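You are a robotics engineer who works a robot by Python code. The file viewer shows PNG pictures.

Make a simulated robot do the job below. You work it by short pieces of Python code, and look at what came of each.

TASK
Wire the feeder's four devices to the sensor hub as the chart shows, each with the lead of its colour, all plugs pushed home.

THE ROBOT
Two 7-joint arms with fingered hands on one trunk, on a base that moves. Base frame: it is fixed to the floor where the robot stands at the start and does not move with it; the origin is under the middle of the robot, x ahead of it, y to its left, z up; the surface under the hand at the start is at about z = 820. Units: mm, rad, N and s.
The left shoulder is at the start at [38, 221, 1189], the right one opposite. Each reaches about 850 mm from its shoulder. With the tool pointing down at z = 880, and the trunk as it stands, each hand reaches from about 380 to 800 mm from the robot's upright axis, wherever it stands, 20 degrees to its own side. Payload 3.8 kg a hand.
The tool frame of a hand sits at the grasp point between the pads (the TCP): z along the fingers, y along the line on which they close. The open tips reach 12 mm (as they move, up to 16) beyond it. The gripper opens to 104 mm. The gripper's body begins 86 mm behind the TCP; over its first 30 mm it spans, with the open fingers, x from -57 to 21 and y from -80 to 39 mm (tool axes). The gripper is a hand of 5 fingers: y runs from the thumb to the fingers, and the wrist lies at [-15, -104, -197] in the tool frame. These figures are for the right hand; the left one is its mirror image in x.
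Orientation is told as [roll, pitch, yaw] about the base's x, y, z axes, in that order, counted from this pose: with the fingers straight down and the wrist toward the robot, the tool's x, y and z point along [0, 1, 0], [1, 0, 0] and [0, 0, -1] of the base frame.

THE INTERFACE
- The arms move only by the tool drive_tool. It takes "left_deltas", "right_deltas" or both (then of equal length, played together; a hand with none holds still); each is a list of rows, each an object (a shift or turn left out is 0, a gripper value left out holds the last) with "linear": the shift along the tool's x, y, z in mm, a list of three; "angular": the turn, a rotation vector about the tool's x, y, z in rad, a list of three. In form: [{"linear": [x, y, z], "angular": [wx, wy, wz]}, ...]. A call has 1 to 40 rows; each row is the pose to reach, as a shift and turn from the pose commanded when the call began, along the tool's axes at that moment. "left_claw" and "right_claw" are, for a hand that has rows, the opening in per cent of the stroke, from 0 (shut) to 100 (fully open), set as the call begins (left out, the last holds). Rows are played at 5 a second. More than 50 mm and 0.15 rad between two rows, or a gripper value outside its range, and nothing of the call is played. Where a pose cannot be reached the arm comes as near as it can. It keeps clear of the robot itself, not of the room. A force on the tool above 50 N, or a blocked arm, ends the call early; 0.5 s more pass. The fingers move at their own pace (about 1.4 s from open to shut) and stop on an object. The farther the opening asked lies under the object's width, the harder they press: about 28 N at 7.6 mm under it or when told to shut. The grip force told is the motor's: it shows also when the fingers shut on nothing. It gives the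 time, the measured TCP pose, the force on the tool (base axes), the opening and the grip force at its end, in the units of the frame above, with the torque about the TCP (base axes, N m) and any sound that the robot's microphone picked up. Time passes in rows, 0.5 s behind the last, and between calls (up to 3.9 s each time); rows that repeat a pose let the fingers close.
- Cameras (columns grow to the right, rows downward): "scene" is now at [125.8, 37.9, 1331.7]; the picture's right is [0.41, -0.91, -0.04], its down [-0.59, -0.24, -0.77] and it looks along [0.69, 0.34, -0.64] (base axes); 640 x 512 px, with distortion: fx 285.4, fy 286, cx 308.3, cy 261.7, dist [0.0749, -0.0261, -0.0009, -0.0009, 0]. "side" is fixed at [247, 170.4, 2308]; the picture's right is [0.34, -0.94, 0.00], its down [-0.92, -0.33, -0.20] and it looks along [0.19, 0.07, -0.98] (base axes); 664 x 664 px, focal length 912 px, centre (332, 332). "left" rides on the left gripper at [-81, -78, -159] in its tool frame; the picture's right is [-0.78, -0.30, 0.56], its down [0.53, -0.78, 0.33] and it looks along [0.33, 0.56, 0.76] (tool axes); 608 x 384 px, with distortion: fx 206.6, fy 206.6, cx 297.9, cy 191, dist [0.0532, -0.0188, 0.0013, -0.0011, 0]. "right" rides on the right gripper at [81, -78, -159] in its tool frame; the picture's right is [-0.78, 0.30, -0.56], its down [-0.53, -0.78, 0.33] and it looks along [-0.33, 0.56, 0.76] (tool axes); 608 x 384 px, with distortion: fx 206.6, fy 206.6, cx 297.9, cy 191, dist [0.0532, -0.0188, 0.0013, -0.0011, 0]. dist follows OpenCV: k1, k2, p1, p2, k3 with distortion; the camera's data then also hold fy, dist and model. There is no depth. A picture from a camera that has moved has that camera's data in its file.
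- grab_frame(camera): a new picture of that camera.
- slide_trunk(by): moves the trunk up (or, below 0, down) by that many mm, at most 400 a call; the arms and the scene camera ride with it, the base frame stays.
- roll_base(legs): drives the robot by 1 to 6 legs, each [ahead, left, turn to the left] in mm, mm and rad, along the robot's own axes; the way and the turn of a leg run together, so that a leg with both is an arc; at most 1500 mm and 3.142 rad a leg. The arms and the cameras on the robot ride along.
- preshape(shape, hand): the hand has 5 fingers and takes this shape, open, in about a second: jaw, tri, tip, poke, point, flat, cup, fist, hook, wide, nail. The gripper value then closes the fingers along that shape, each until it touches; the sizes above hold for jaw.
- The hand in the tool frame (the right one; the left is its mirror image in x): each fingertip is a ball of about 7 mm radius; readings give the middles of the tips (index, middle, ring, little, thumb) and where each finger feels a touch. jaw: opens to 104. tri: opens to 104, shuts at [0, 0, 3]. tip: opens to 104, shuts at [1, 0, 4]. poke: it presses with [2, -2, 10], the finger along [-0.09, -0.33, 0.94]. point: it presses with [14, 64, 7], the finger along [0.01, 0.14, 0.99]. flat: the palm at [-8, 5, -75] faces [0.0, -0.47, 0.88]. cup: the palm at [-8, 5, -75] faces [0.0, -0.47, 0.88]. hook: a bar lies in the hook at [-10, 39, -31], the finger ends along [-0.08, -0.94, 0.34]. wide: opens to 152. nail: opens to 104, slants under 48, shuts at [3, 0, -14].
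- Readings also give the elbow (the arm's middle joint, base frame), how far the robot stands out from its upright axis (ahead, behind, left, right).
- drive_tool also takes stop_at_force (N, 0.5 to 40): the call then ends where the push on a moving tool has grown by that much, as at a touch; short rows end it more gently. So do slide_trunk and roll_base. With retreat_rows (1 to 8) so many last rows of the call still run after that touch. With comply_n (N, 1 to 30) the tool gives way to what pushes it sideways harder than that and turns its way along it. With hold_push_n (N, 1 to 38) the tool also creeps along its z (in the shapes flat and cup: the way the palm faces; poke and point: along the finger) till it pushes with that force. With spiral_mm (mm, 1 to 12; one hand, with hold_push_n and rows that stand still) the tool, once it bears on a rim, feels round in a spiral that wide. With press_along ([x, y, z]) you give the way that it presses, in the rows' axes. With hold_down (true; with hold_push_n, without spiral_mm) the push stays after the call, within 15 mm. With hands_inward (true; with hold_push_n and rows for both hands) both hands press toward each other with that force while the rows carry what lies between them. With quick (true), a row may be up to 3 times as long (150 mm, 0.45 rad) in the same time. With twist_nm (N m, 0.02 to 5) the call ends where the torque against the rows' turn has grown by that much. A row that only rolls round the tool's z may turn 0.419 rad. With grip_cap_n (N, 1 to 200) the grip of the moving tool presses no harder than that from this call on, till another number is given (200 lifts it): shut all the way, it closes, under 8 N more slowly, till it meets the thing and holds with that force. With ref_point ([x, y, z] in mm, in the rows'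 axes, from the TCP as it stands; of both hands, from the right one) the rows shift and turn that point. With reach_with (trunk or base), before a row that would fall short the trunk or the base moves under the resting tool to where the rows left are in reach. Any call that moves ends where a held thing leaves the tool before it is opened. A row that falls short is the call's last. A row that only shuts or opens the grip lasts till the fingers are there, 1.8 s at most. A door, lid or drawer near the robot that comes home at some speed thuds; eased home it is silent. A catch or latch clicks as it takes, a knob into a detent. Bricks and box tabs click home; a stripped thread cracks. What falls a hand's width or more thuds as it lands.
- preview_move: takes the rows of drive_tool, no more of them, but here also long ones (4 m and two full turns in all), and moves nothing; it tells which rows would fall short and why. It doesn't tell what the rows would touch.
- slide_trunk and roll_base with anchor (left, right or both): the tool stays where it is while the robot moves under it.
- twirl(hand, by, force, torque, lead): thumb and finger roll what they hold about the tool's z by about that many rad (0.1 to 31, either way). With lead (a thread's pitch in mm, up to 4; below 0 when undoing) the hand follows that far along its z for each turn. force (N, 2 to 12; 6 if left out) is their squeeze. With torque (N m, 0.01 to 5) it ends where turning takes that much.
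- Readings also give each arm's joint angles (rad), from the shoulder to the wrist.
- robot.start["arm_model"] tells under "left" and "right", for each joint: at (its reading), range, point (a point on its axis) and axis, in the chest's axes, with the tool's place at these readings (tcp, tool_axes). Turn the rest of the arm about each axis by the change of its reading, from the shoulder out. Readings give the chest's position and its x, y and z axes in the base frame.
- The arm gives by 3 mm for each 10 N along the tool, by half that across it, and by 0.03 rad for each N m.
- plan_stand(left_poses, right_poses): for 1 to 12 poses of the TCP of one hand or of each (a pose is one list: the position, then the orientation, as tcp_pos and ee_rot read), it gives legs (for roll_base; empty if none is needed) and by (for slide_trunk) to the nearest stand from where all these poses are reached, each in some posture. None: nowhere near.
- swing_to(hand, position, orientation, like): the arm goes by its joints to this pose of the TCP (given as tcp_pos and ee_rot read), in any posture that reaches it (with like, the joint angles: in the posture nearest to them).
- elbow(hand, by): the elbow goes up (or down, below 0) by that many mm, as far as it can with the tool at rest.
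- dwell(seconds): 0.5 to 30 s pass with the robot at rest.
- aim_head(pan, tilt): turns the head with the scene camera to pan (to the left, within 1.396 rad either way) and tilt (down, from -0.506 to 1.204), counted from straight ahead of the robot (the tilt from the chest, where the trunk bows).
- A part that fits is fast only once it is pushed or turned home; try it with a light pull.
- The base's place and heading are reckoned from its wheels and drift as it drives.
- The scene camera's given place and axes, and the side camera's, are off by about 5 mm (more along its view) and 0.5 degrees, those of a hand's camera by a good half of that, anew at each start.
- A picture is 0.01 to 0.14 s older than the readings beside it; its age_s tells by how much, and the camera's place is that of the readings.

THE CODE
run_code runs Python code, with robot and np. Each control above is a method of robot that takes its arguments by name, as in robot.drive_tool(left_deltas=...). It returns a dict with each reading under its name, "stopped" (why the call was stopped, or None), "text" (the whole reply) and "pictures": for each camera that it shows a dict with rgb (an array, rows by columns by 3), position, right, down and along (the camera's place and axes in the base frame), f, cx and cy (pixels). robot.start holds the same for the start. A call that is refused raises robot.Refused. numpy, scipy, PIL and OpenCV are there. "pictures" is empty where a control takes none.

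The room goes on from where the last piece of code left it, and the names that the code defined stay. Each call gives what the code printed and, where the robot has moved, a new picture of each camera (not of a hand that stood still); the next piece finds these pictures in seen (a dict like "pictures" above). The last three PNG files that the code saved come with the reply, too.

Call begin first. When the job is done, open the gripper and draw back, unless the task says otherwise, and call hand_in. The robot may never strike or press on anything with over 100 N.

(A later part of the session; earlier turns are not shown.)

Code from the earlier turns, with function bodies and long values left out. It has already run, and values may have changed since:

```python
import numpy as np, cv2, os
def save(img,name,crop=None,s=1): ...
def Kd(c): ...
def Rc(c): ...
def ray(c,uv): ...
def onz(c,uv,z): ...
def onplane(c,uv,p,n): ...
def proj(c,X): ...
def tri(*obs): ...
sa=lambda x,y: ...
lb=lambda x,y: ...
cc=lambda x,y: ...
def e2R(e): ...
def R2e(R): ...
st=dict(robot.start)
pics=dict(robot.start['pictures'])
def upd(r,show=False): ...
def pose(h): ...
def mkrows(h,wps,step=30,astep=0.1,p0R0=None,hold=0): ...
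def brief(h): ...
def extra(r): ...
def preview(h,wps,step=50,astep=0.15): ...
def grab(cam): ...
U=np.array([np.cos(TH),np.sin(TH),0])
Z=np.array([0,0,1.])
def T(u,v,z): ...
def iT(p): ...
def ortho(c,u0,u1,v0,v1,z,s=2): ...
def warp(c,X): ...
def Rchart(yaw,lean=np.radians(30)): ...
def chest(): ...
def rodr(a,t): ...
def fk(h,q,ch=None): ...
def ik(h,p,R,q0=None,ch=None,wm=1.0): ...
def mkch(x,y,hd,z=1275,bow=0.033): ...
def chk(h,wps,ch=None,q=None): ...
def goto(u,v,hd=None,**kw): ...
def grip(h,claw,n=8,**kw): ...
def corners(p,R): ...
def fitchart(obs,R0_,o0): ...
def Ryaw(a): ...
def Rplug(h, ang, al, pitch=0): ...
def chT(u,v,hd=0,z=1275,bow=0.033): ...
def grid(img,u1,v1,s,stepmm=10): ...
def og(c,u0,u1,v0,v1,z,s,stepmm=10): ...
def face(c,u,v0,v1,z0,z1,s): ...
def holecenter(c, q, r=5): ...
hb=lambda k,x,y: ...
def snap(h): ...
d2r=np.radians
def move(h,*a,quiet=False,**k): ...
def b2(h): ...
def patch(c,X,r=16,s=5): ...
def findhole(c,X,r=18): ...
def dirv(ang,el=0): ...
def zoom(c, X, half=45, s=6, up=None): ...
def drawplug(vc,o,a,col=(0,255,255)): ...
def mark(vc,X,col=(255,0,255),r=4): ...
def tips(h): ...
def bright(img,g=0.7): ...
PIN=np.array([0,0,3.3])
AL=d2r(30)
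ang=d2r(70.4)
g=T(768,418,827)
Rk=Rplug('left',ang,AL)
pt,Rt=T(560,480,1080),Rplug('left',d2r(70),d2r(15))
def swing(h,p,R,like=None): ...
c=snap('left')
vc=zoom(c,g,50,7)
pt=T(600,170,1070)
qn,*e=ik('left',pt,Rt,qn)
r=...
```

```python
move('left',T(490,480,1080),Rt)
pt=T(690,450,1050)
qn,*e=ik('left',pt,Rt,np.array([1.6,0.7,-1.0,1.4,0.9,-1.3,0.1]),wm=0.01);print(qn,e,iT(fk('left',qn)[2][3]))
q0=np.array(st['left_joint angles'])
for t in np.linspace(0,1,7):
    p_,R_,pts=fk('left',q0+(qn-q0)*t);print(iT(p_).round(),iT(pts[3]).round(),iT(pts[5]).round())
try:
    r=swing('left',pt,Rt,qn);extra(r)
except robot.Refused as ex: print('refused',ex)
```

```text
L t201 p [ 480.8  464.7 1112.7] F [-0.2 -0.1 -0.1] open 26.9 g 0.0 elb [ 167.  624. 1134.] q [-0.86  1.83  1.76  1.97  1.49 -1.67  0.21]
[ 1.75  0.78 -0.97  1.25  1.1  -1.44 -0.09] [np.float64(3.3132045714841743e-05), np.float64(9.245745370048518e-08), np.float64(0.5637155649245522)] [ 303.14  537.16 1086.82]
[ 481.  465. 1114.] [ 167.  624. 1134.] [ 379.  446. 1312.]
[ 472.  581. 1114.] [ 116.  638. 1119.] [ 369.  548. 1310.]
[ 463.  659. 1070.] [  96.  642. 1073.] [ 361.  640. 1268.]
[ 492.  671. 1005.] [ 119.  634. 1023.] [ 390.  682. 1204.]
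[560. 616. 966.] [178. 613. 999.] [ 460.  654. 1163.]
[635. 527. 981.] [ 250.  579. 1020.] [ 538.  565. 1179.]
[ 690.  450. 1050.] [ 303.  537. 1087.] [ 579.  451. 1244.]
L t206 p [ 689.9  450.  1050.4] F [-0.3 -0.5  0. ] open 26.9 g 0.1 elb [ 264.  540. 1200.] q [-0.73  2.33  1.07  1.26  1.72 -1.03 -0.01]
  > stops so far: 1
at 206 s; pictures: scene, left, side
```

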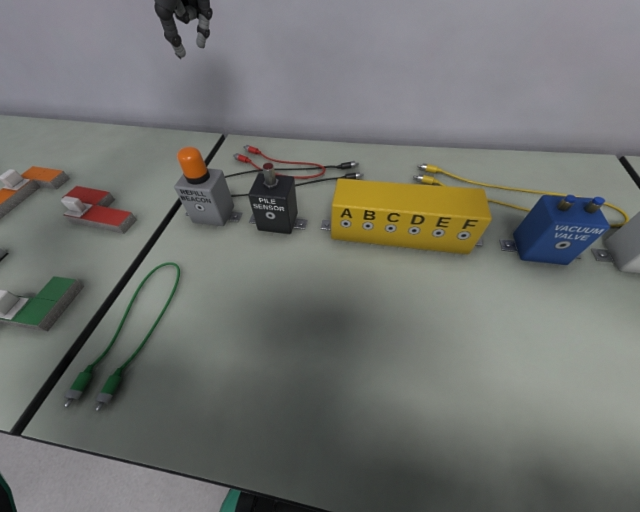

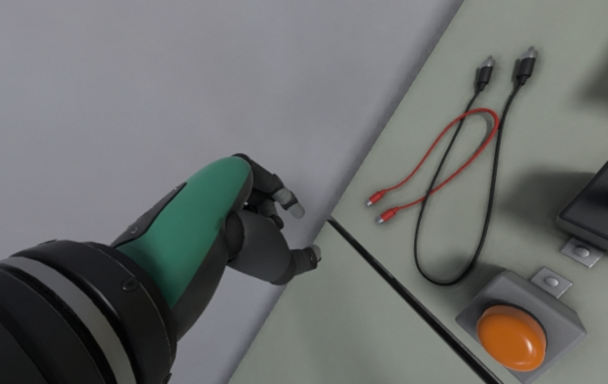

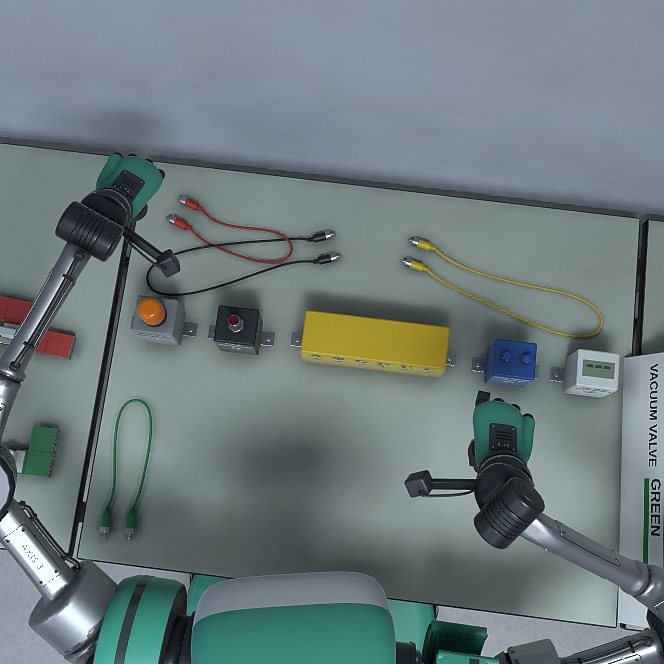

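```python
move('left',T(560,500,1060),Rt,step=20)
def latpt(h):
    cp,cR=chest();sg=1 if h=='left' else -1
    return cp+cR@np.array([39.7,sg*(221.1+293.5),0.2])
p_,R_,pts=fk('left',st['left_joint angles']);off=pts[5]-p_
print(iT(latpt('left')),np.linalg.norm(pts[5]-pts[3]))
for u in (470,450,430,410): print(u,np.linalg.norm(T(u,520,1056)+off-latpt('left')))
move('left',T(445,520,1056),Rt,step=12,hold=3)
p_,R_,pts=fk('left',st['left_joint angles']);print(np.linalg.norm(pts[5]-latpt('left')),iT(latpt('left')))
r=upd(robot.elbow(hand='left',by=-120));extra(r);b2('left')
```

```text
L t208 p [ 558.1  500.1 1060.5] F [1.  0.2 0.4] open 26.9 g 0.1 elb [ 155.  619. 1158.] q [-0.41  1.88  0.99  1.79  1.57 -1.22  0.07]
[  77.62  643.21 1080.63] 329.3184316021318
470 351.554378399049
450 335.73103349995904
430 320.3750501183876
410 305.556899155899
L t210 p [ 446.6  519.5 1055.7] F [ 0.1 -0.  -0.3] open 26.9 g 0.1 elb [  89.  644. 1069.] q [-0.22  1.46  1.05  2.13  1.5  -1.51  0.03]
331.1941563843955 [  77.57  643.23 1080.63]
  > stops so far: 1
L t212 p [ 445.8  519.1 1056.5] F [-0.6 -0.3  0.6] open 26.9 g 0.1 elb [  89.  644. 1069.] q [-0.22  1.46  1.05  2.13  1.5  -1.52  0.03]
at 212 s; pictures: scene, left, side
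```

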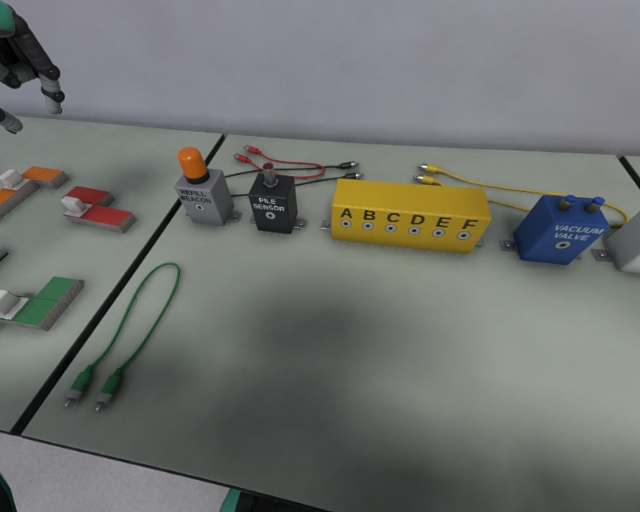

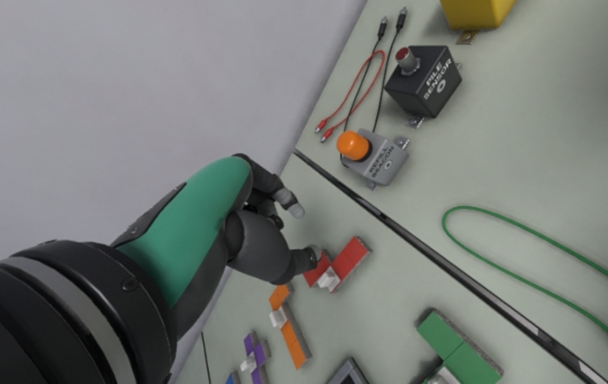

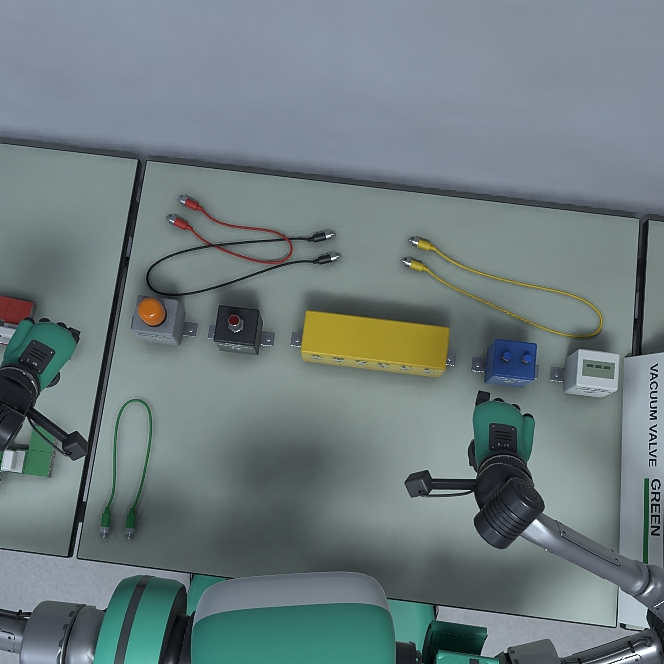

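```python
def swingchk(h,pt,Rt,seed,run=True):
    qn,*e=ik(h,pt,Rt,np.array(seed),wm=0.01);print(qn,np.array(e),iT(fk(h,qn)[2][3]))
    q0=np.array(st[h+'_joint angles']);P_=np.array([iT(fk(h,q0+(qn-q0)*t)[0]) for t in np.linspace(0,1,9)])
    print('  path min',P_.min(0).round(),'max',P_.max(0).round())
    if run and P_[:,2].min()>min(P_[0,2],P_[-1,2])-45: return swing(h,pt,Rt,qn)
swingchk('left',T(600,480,1040),Rt,[1.55,1.0,-0.8,1.6,1.2,-1.4,0.0])
```

```text
[ 1.61  1.11 -0.89  1.68  1.22 -1.47  0.03] [0.   0.   0.53] [ 229.07  601.04 1071.89]
  path min [ 446.  480. 1015.] max [ 600.  543. 1055.]
L t216 p [ 599.4  480.  1040.1] F [-0.7 -0.1 -0.2] open 26.9 g 0.1 elb [ 231.  598. 1066.] q [ 1.55  1.09 -0.82  1.68  1.19 -1.5   0.02]
at 216 s; pictures: scene, left, side
```

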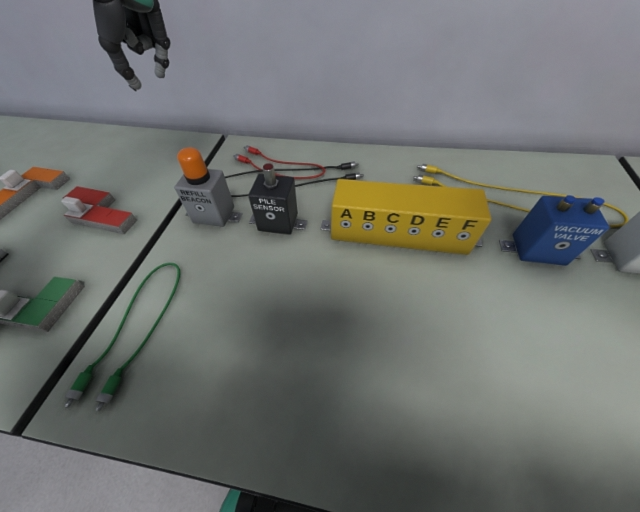

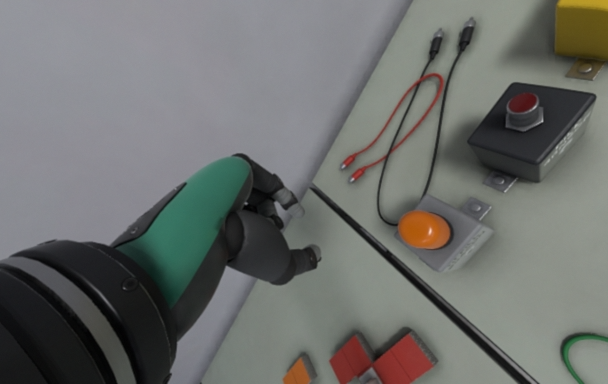

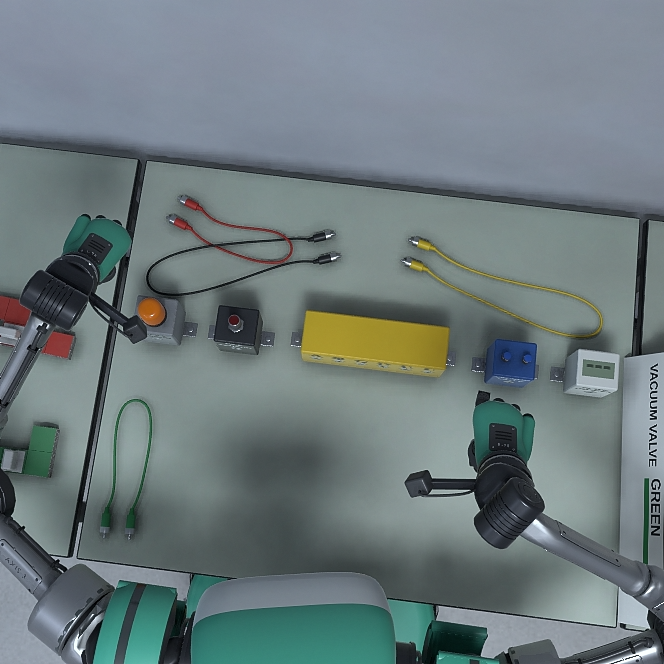

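```python
g=T(766.7,418,827)
move('left',g+Z*130-Rk@PIN,Rk,step=20)
move('left',g+Z*25-Rk@PIN,Rk,step=10,hold=2,stop_at_force=5)
p_,R_,pts=fk('left',st['left_joint angles']);print('wrist',iT(pts[5]))
c=snap('left');vc=zoom(c,g,50,7);vc['rgb']=bright(vc['rgb']);drawplug(vc,g+dirv(ang)*21,dirv(ang));mark(vc,tips('left')[[0,4]])
save(vc['rgb'],'a.png')
print([iT(t) for t in tips('left')[[0,4]]])
```

```text
L t219 p [767.2 416.3 960.5] F [ 0.8  0.3 -0.2] open 26.9 g 0.1 elb [ 339.  478. 1055.] q [ 1.64  0.55 -1.08  1.07  0.74 -1.22 -0.06]
L t224 p [766.8 416.4 854.6] F [ 0.4  0.  -0.1] open 26.9 g 0.0 elb [ 330.  484. 1015.] q [ 1.47  0.56 -1.13  1.06  0.66 -1.06  0.03]
wrist [ 639.36  369.32 1033.8 ]
[array([787.19, 411.47, 851.96]), array([746.13, 424.95, 851.76])]
at 224 s; pictures: scene, left, side, a.png
```

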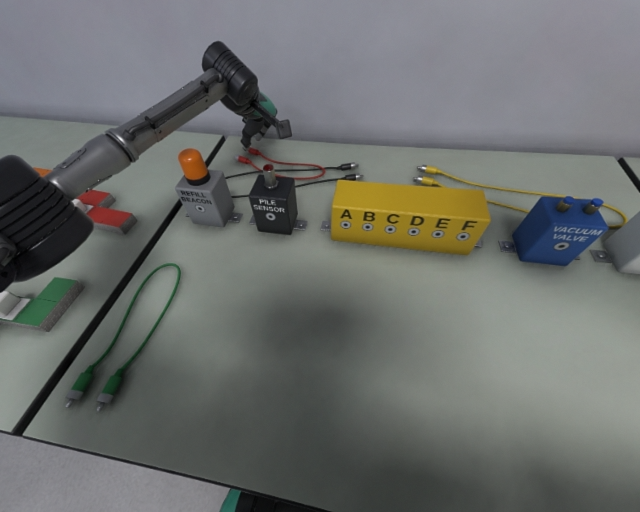

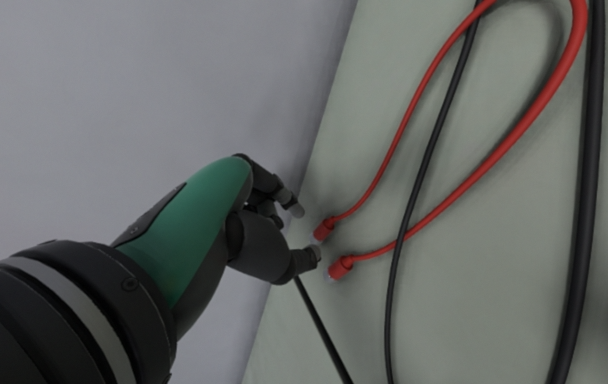

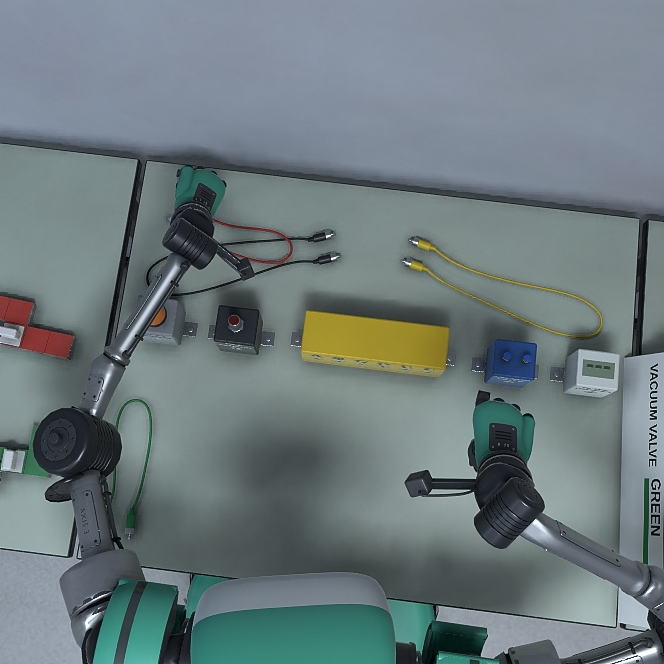

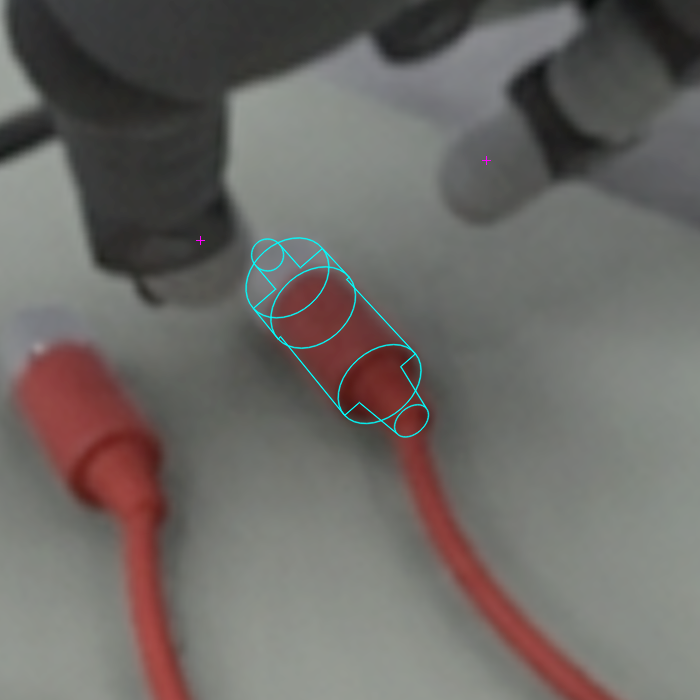

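```python
pics.update(seen);Cn=pics['scene']
print('beacon top',iT(onplane(Cn,(189,151),T(560,0,0),U)),'pile top',iT(onplane(Cn,(268,166),T(560,0,0),U)),'valve',iT(onplane(Cn,(572,197),T(560,0,0),U)))
def armclear(h):
    p_,R_,pts=fk(h,st[h+'_joint angles']);seg=np.linspace(pts[3],pts[5],30)
    return {k:round(float(np.linalg.norm(seg-T(*X),axis=1).min())) for k,X in dict(beacon=(560,430,935),pile=(560,300,930),valve=(560,-140,915)).items()}
print(armclear('left'))
def hold(h,claw=None,n=3,**kw):
    a={h+'_deltas':[dict(linear=[0,0,0])]*n}
    if claw is not None:a[h+'_claw']=claw
    r=upd(robot.drive_tool(**a,**kw));return r
hold('left',22)
move('left',g+Z*8-Rk@PIN,Rk,step=5,stop_at_force=3)
print(armclear('left'))
r=move('left',g-Z*4-Rk@PIN,Rk,step=1.5,stop_at_force=2.5);extra(r)
print([iT(t) for t in tips('left')[[0,4]]])
c=snap('left');vc=zoom(c,g,50,7);vc['rgb']=bright(vc['rgb']);drawplug(vc,g+dirv(ang)*21,dirv(ang));mark(vc,tips('left')[[0,4]])
save(vc['rgb'],'a.png')
```

```text
beacon top [560.   426.06 952.4 ] pile top [560.   297.39 938.63] valve [ 560.   -132.49  923.78]
{'beacon': 97, 'pile': 136, 'valve': 529}
L t226 p [764.7 417.4 836.1] F [-0.3  0.4 -0.6] open 21.9 g 0.1 elb [ 328.  479. 1004.] q [ 1.44  0.55 -1.13  1.05  0.64 -1.03  0.04]
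{'beacon': 84, 'pile': 124, 'valve': 525}
STOPPED: stopped in row 7 (left hand): the force on the tool changed by as much as was asked; the commanded pose now lies on the row's line, as far along as the tool got
L t228 p [766.9 414.5 832.5] F [0.4 0.5 1.5] open 22.7 g 0.1 elb [ 328.  480. 1003.] q [ 1.44  0.55 -1.13  1.04  0.64 -1.01  0.04]
  > left_touch: [[-3.5, 19.1, 12.3], -, -, -, [-3.1, -22.0, 11.6]]
  > left joints allow a turn about the tool's z of: [0.698, -1.396]
  > stops so far: 1
  > stopped in row 7 (left hand): the force on the tool changed by as much as was asked; the commanded pose now lies on the row's line, as far along as the tool got
[array([785.02, 410.99, 828.77]), array([748.45, 422.77, 830.28])]
at 228 s; pictures: scene, left, side, a.png
```

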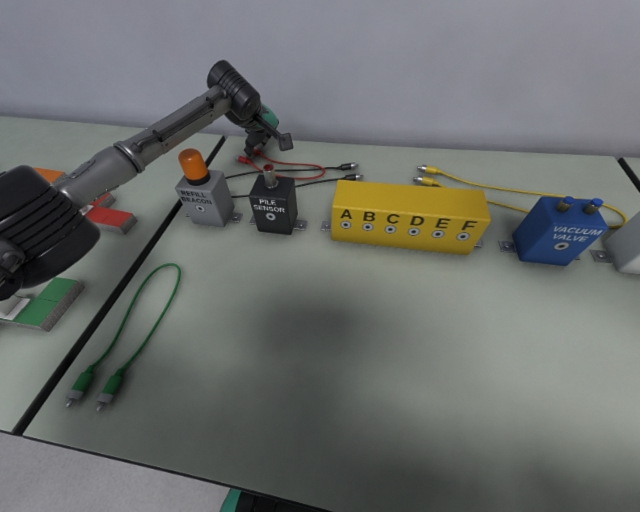

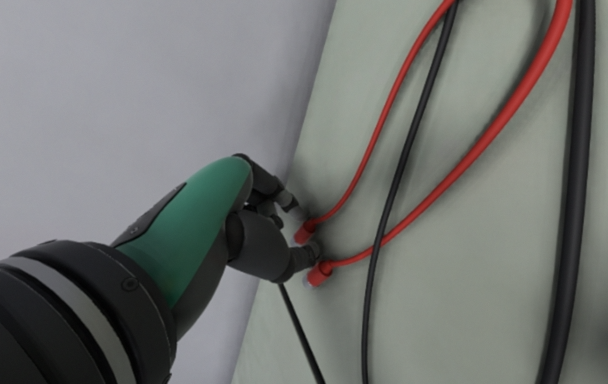

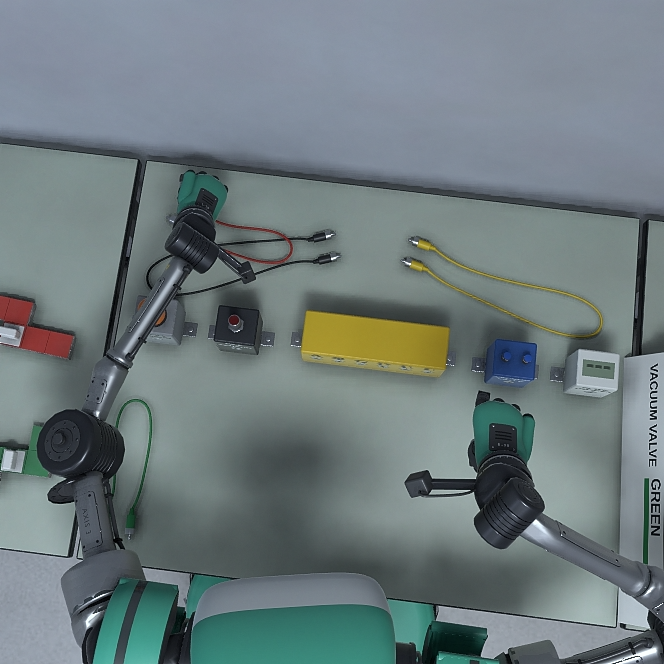

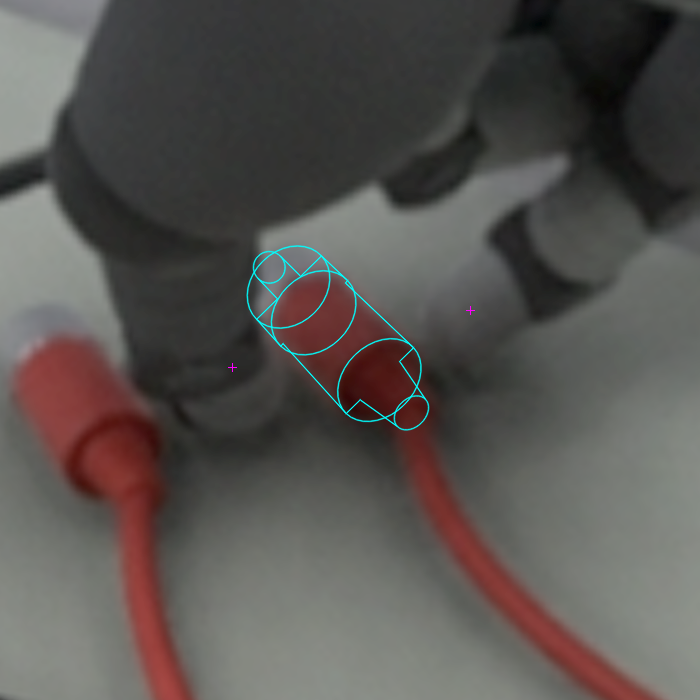

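```python
r=hold('left',0,6);b2('left');print(st.get('left_touch'),st['left_fingertips'][0],st['left_fingertips'][4])
p,R=pose('left')
r=move('left',p+Z*25,None,step=5,hold=2);print(st.get('left_touch'),st['left_fingertips'][0],st['left_fingertips'][4])
p2,R2=pose('left');g2=g+(p2-p)
c=snap('left');vc=zoom(c,g2,50,7);vc['rgb']=bright(vc['rgb']);drawplug(vc,g2+dirv(ang)*21,dirv(ang));mark(vc,tips('left')[[0,4]])
save(vc['rgb'],'a.png')
```

```text
L t230 p [765.  415.2 833.2] F [-0.1 -0.2  2.2] open 6.7 g 27.5 elb [ 328.  477. 1003.] q [ 1.43  0.55 -1.13  1.05  0.64 -1.01  0.04]
[[-1.0, 7.2, 5.1], None, None, None, [0.3, -5.5, 3.5]] [-1.5, 10.9, 3.9] [-0.5, -10.2, 2.3]
L t231 p [766.5 416.7 856.7] F [-0.1  0.4 -0.3] open 9.7 g 12.5 elb [ 330.  479. 1012.] q [ 1.46  0.56 -1.11  1.07  0.65 -1.05  0.03]
[[-1.5, 8.1, 3.9], None, None, None, [0.3, -6.2, 3.5]] [-1.5, 10.9, 3.9] [1.2, -12.0, 3.9]
at 231 s; pictures: scene, left, side, a.png
```

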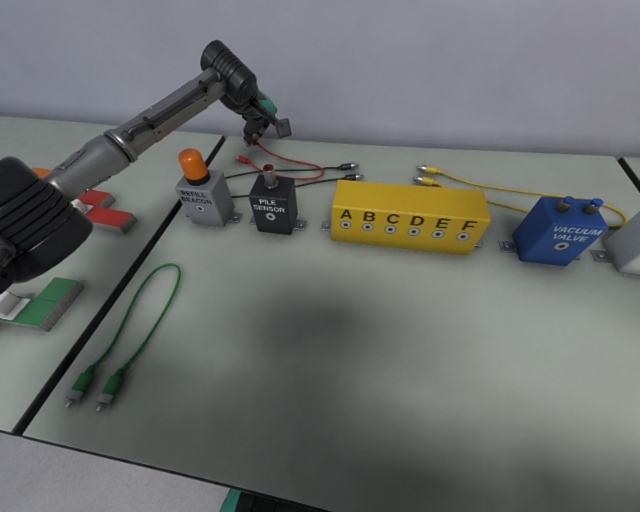

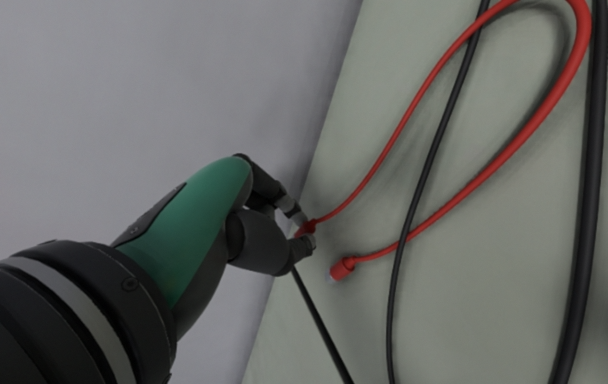

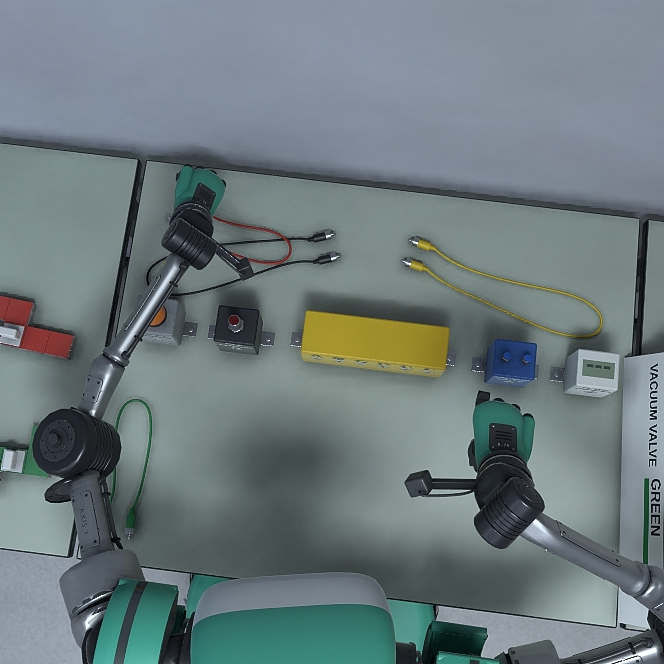

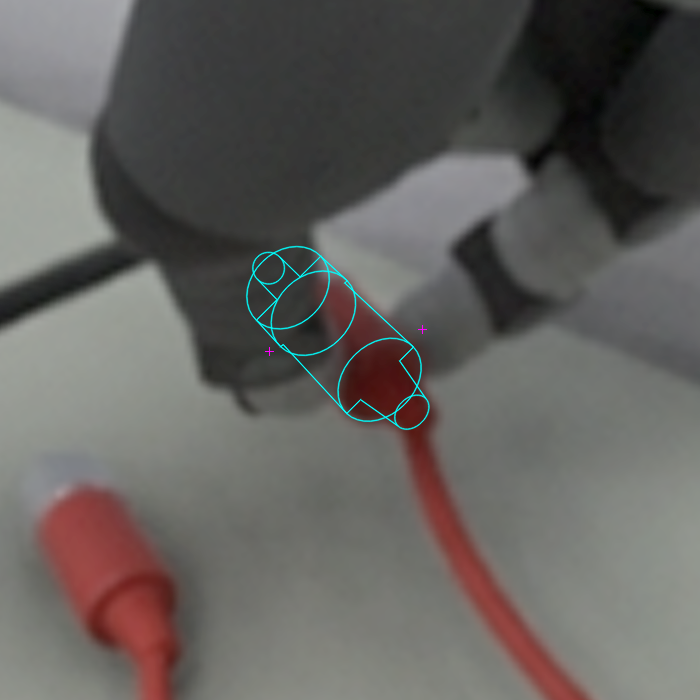

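```python
p,R=pose('left');PLUG={'left':(R.T@(g2+dirv(ang)*21-p),R.T@dirv(ang))};print(PLUG)
Rk2=Rplug('left',d2r(40),AL)
move('left',wps=[(T(750,380,930),None),(T(710,150,950),Rk2)],step=12,astep=0.05,stop_at_force=4)
print(st.get('left_touch'))
c=grab('side');save(og(c,560,850,80,500,824,3,20),'a.png')
```

```text
{'left': (array([17.91,  0.68, 17.46]), array([0.87, 0.  , 0.5 ]))}
L t244 p [709.1 148.9 949.1] F [-0.4 -0.   0. ] open 9.7 g 12.8 elb [ 362.  404. 1036.] q [ 1.59  0.28 -1.12  1.29  0.8  -1.22 -0.13]
[[-1.8, 6.7, 3.8], None, None, None, [-0.5, -5.8, 2.9]]
at 245 s; pictures: scene, left, side, a.png
```

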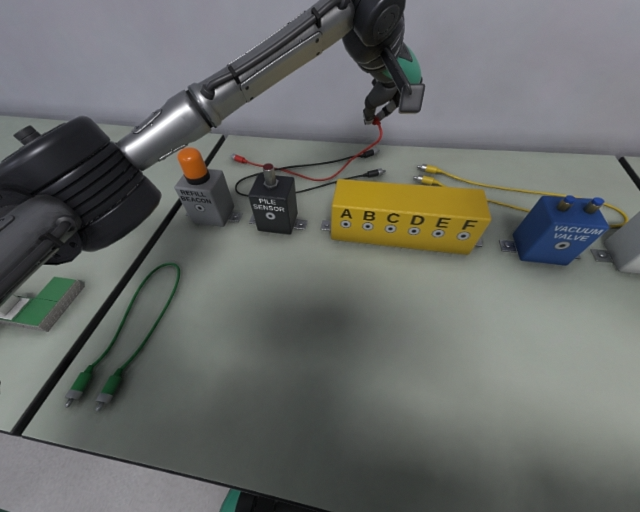

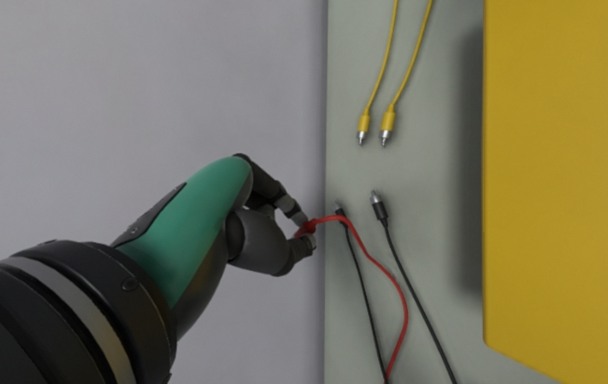

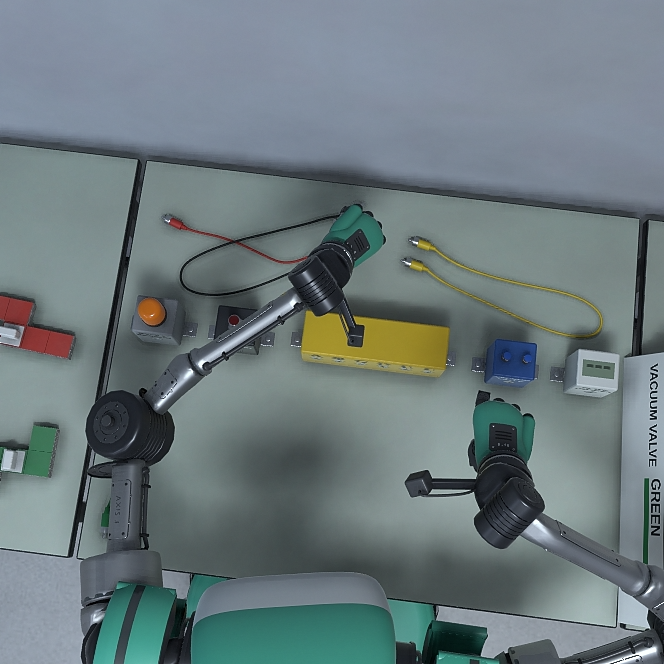

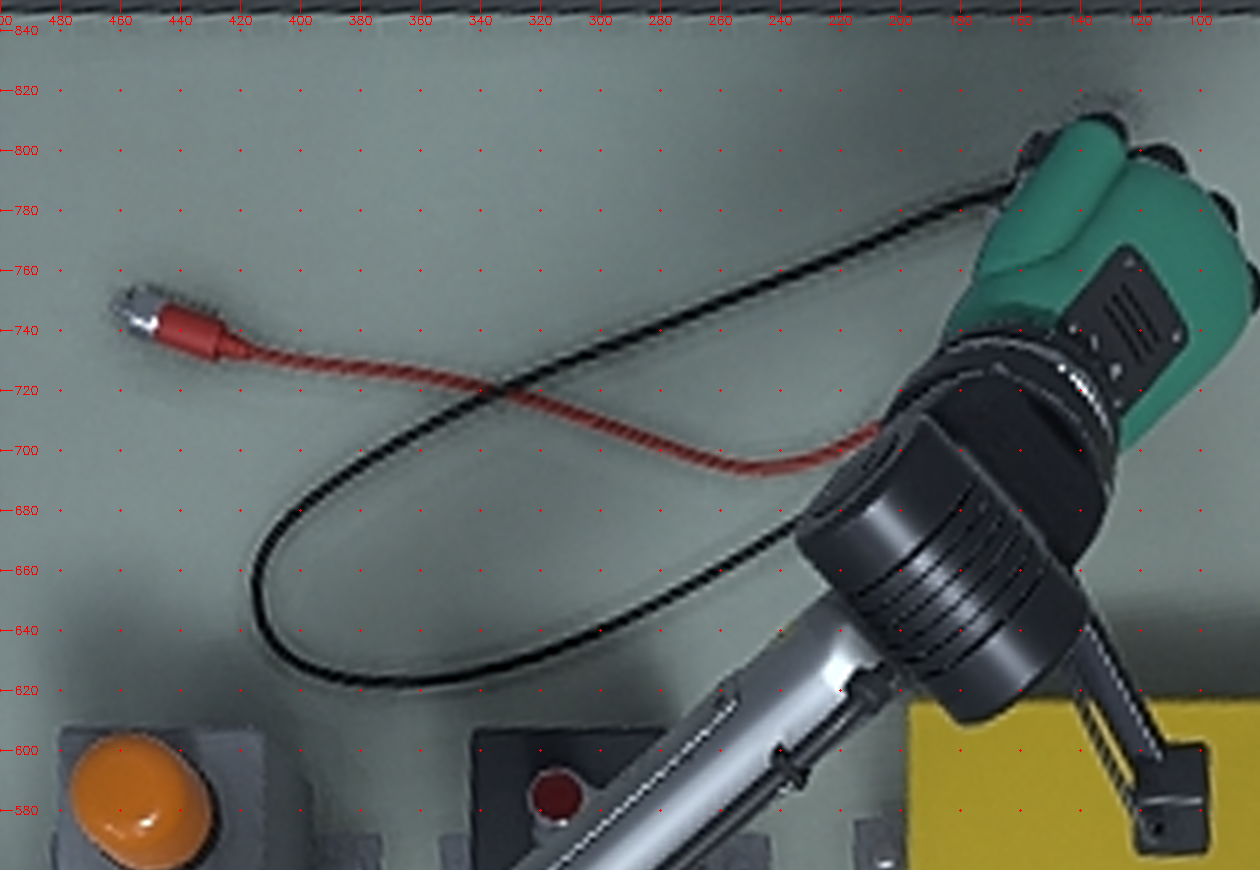

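```python
c1=grab('left');upd(robot.dwell(seconds=3));c2=grab('left')
save(np.hstack([og(c1,620,850,0,300,824,2.4,20),og(c2,620,850,0,300,824,2.4,20)]),'a.png')
```

```text
at 248 s; pictures: scene, side, a.png
```

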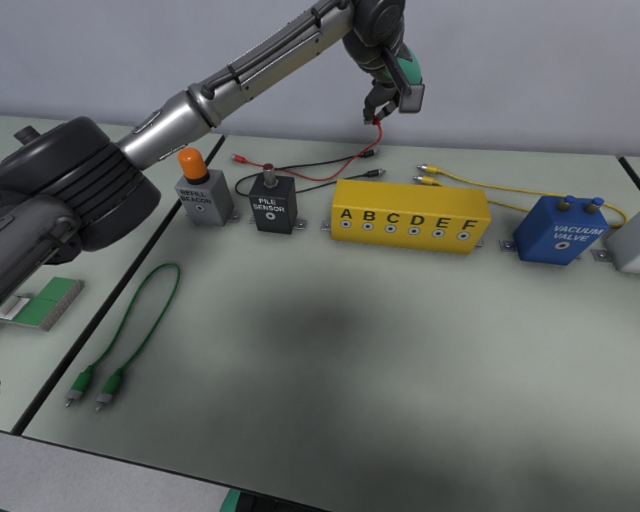

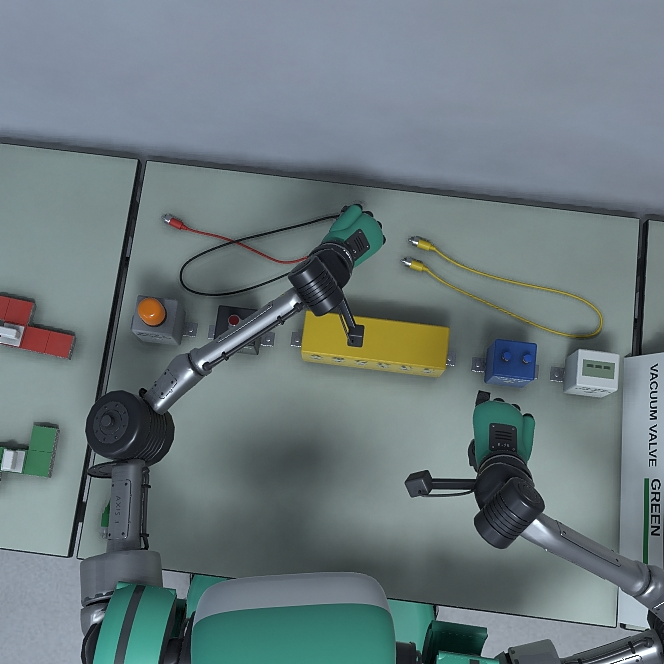

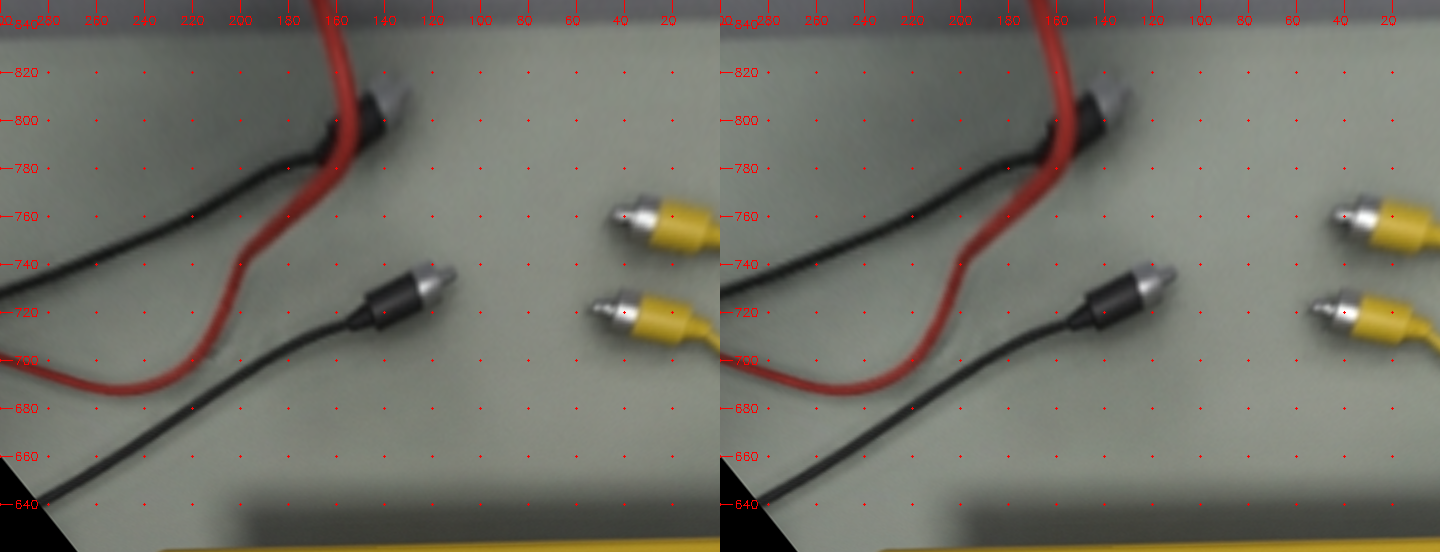

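```python
move('left',wps=[(T(640,100,1020),Rplug('left',d2r(15),AL))],step=8,astep=0.04,stop_at_force=3)
print(st.get('left_touch'))
```

```text
L t253 p [ 640.1  100.9 1020.3] F [-0.  -0.2 -0.8] open 9.9 g 12.1 elb [ 360.  422. 1053.] q [ 1.63  0.34 -1.02  1.49  1.1  -1.27 -0.45]
[[-1.3, 7.3, 4.6], None, None, None, [0.3, -7.0, 3.4]]
at 253 s; pictures: scene, left, side
```

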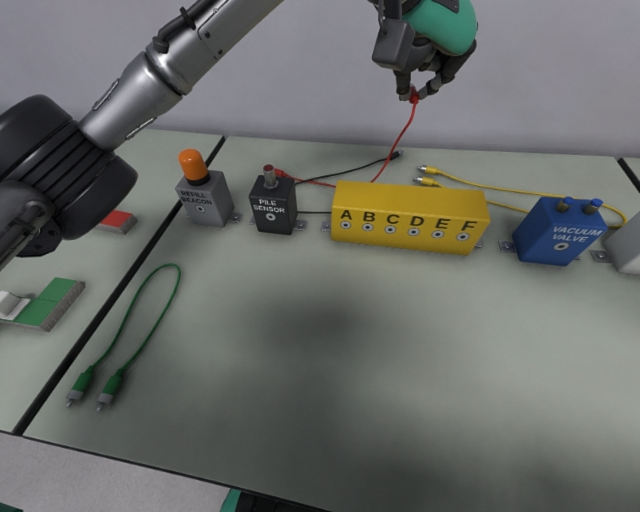

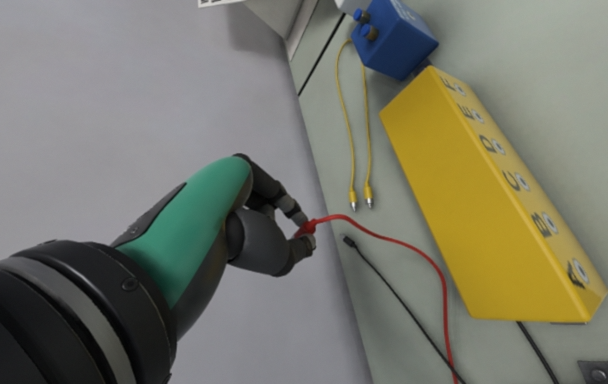

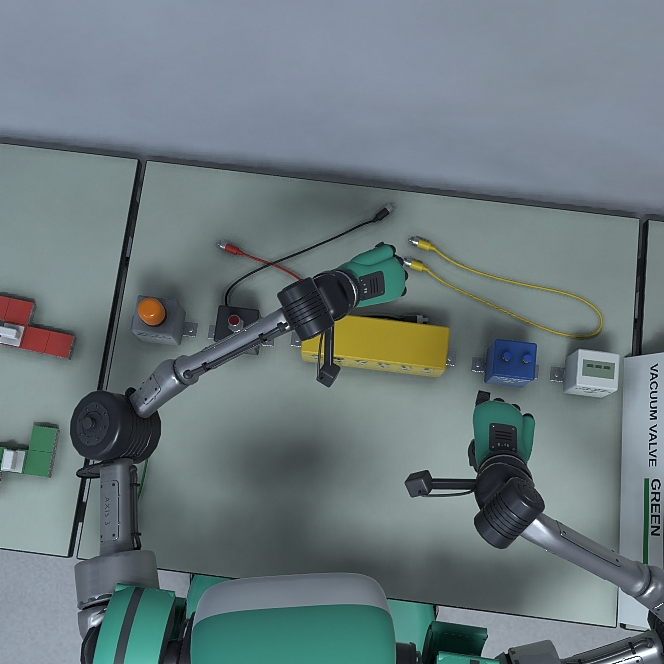

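```python
pics.update(seen)
save(og(pics['side'],520,850,-60,420,824,3,20),'a.png')
```

```text
at 253 s; pictures: a.png
```

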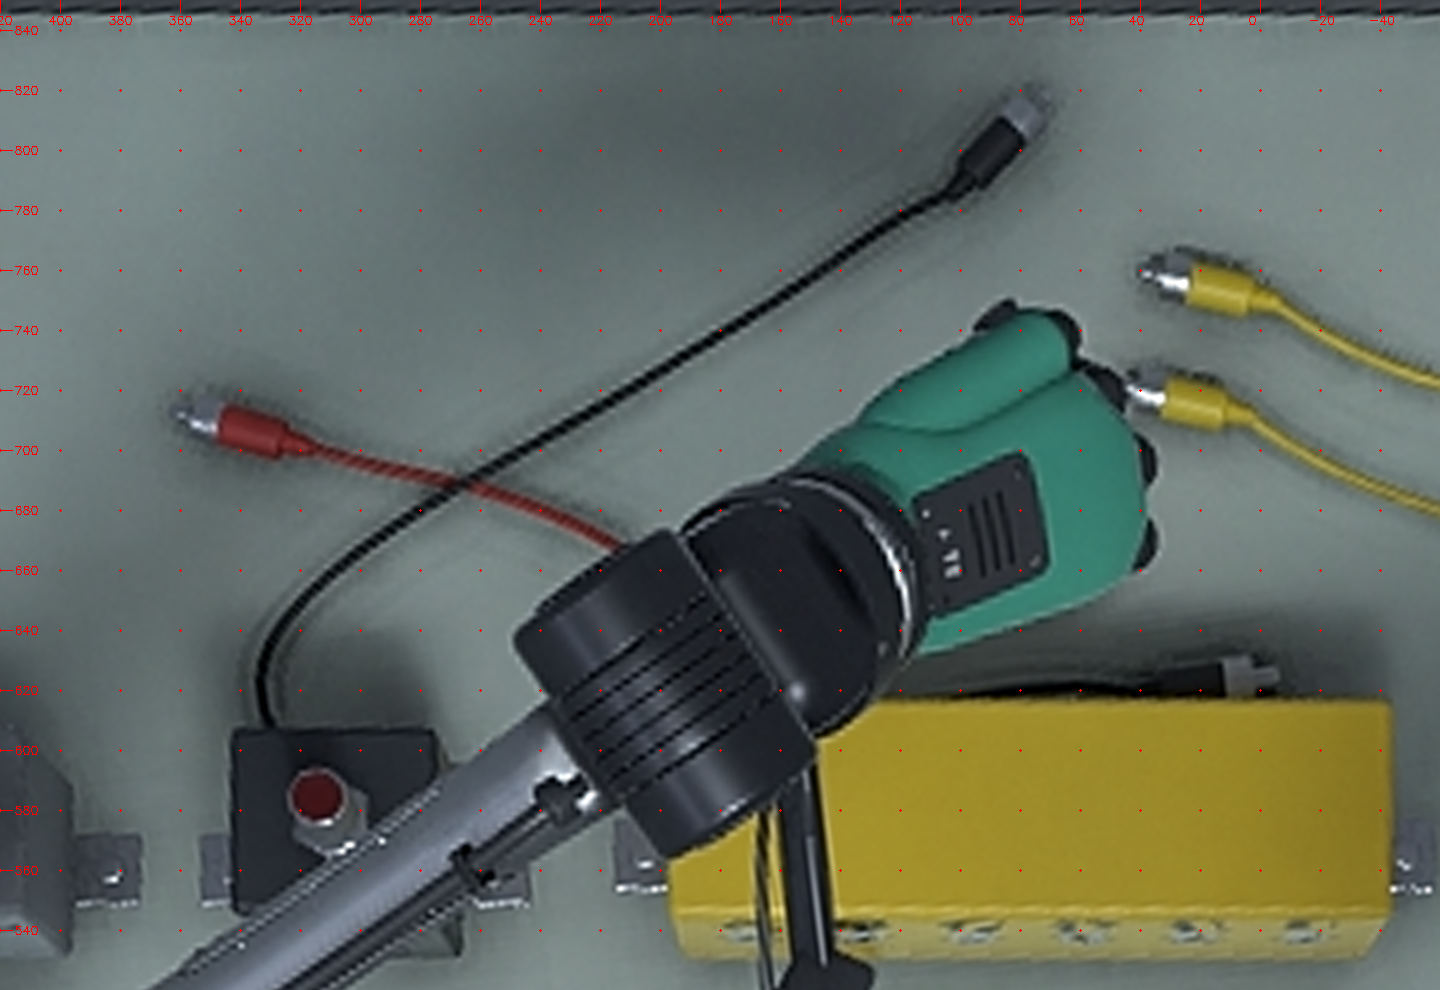

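```python
Rl=Rplug('left',d2r(15),AL,d2r(35))
chk('left',[(T(680,230,1130),Rl),(T(680,260,1300),Rl)])
move('left',wps=[(T(670,180,1090),Rplug('left',d2r(15),AL,d2r(20))),(T(680,250,1190),Rl)],step=8,astep=0.04,stop_at_force=3)
```

```text
q [ 1.64  0.7  -0.97  1.77  0.88 -1.04 -0.68] err 0.0 0.00 margin 0.74 elb [ 316.  518. 1066.] wr [ 486.  286. 1227.]
  q [ 1.97  0.52 -0.84  1.38  1.1  -1.27 -0.95] err 0.0 0.00 margin 0.74 elb [ 333.  475. 1153.] wr [ 486.  316. 1397.]
L t265 p [ 679.4  250.8 1189.2] F [-0.5 -0.9  0.1] open 9.1 g 12.5 elb [ 323.  515. 1092.] q [ 1.74  0.67 -0.9   1.68  1.01 -1.12 -0.79]
at 265 s; pictures: scene, left, side
```

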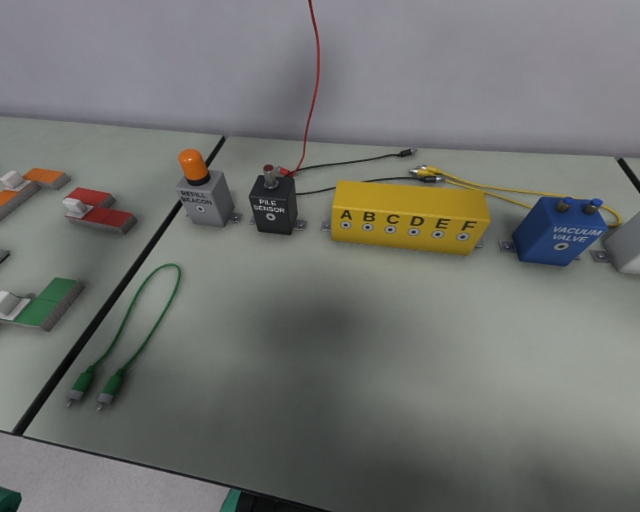

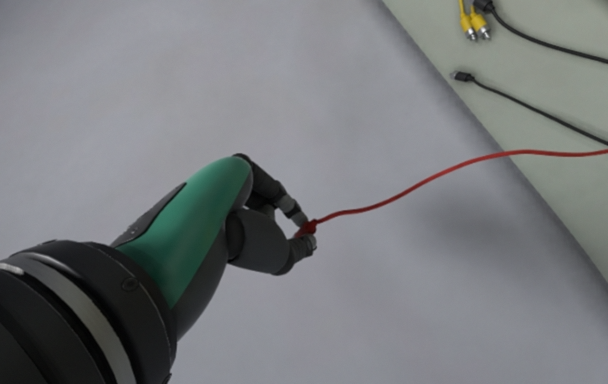

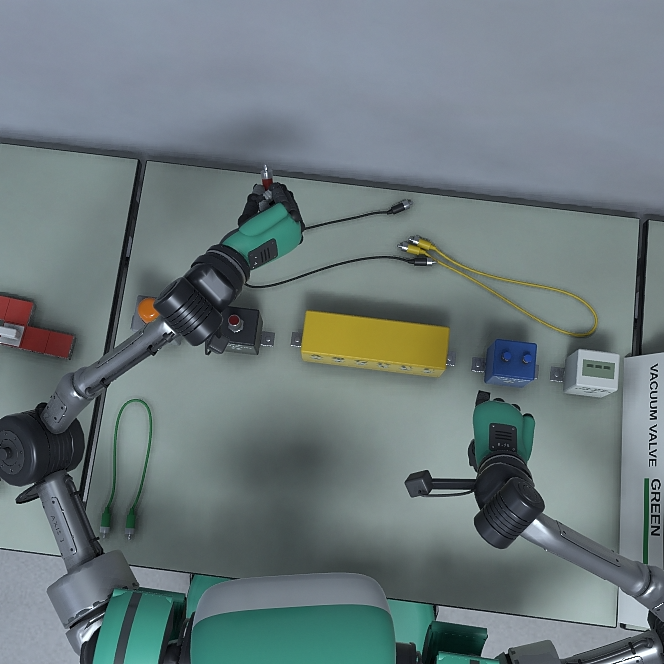

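```python
ims=[]
for z in (1230,1270,1310):
    move('left',T(680,262,z),None,step=8,stop_at_force=3)
    c=grab('scene');ims.append(c['rgb'][90:230,200:460])
save(np.vstack(ims),'a.png',None,2.5)
```

```text
L t272 p [ 680.5  261.1 1231.8] F [-0.3 -0.1 -0.9] open 8.3 g 12.6 elb [ 325.  503. 1112.] q [ 1.83  0.63 -0.87  1.58  1.07 -1.18 -0.86]
L t275 p [ 680.4  261.1 1270.6] F [-0.5 -0.3 -0.2] open 8.0 g 12.3 elb [ 329.  491. 1133.] q [ 1.91  0.58 -0.85  1.48  1.1  -1.23 -0.91]
L t278 p [ 680.   262.  1307.6] F [ 0.   0.9 -0.5] open 7.9 g 12.7 elb [ 335.  473. 1158.] q [ 2.    0.51 -0.84  1.35  1.12 -1.27 -0.96]
at 279 s; pictures: scene, left, side, a.png
```

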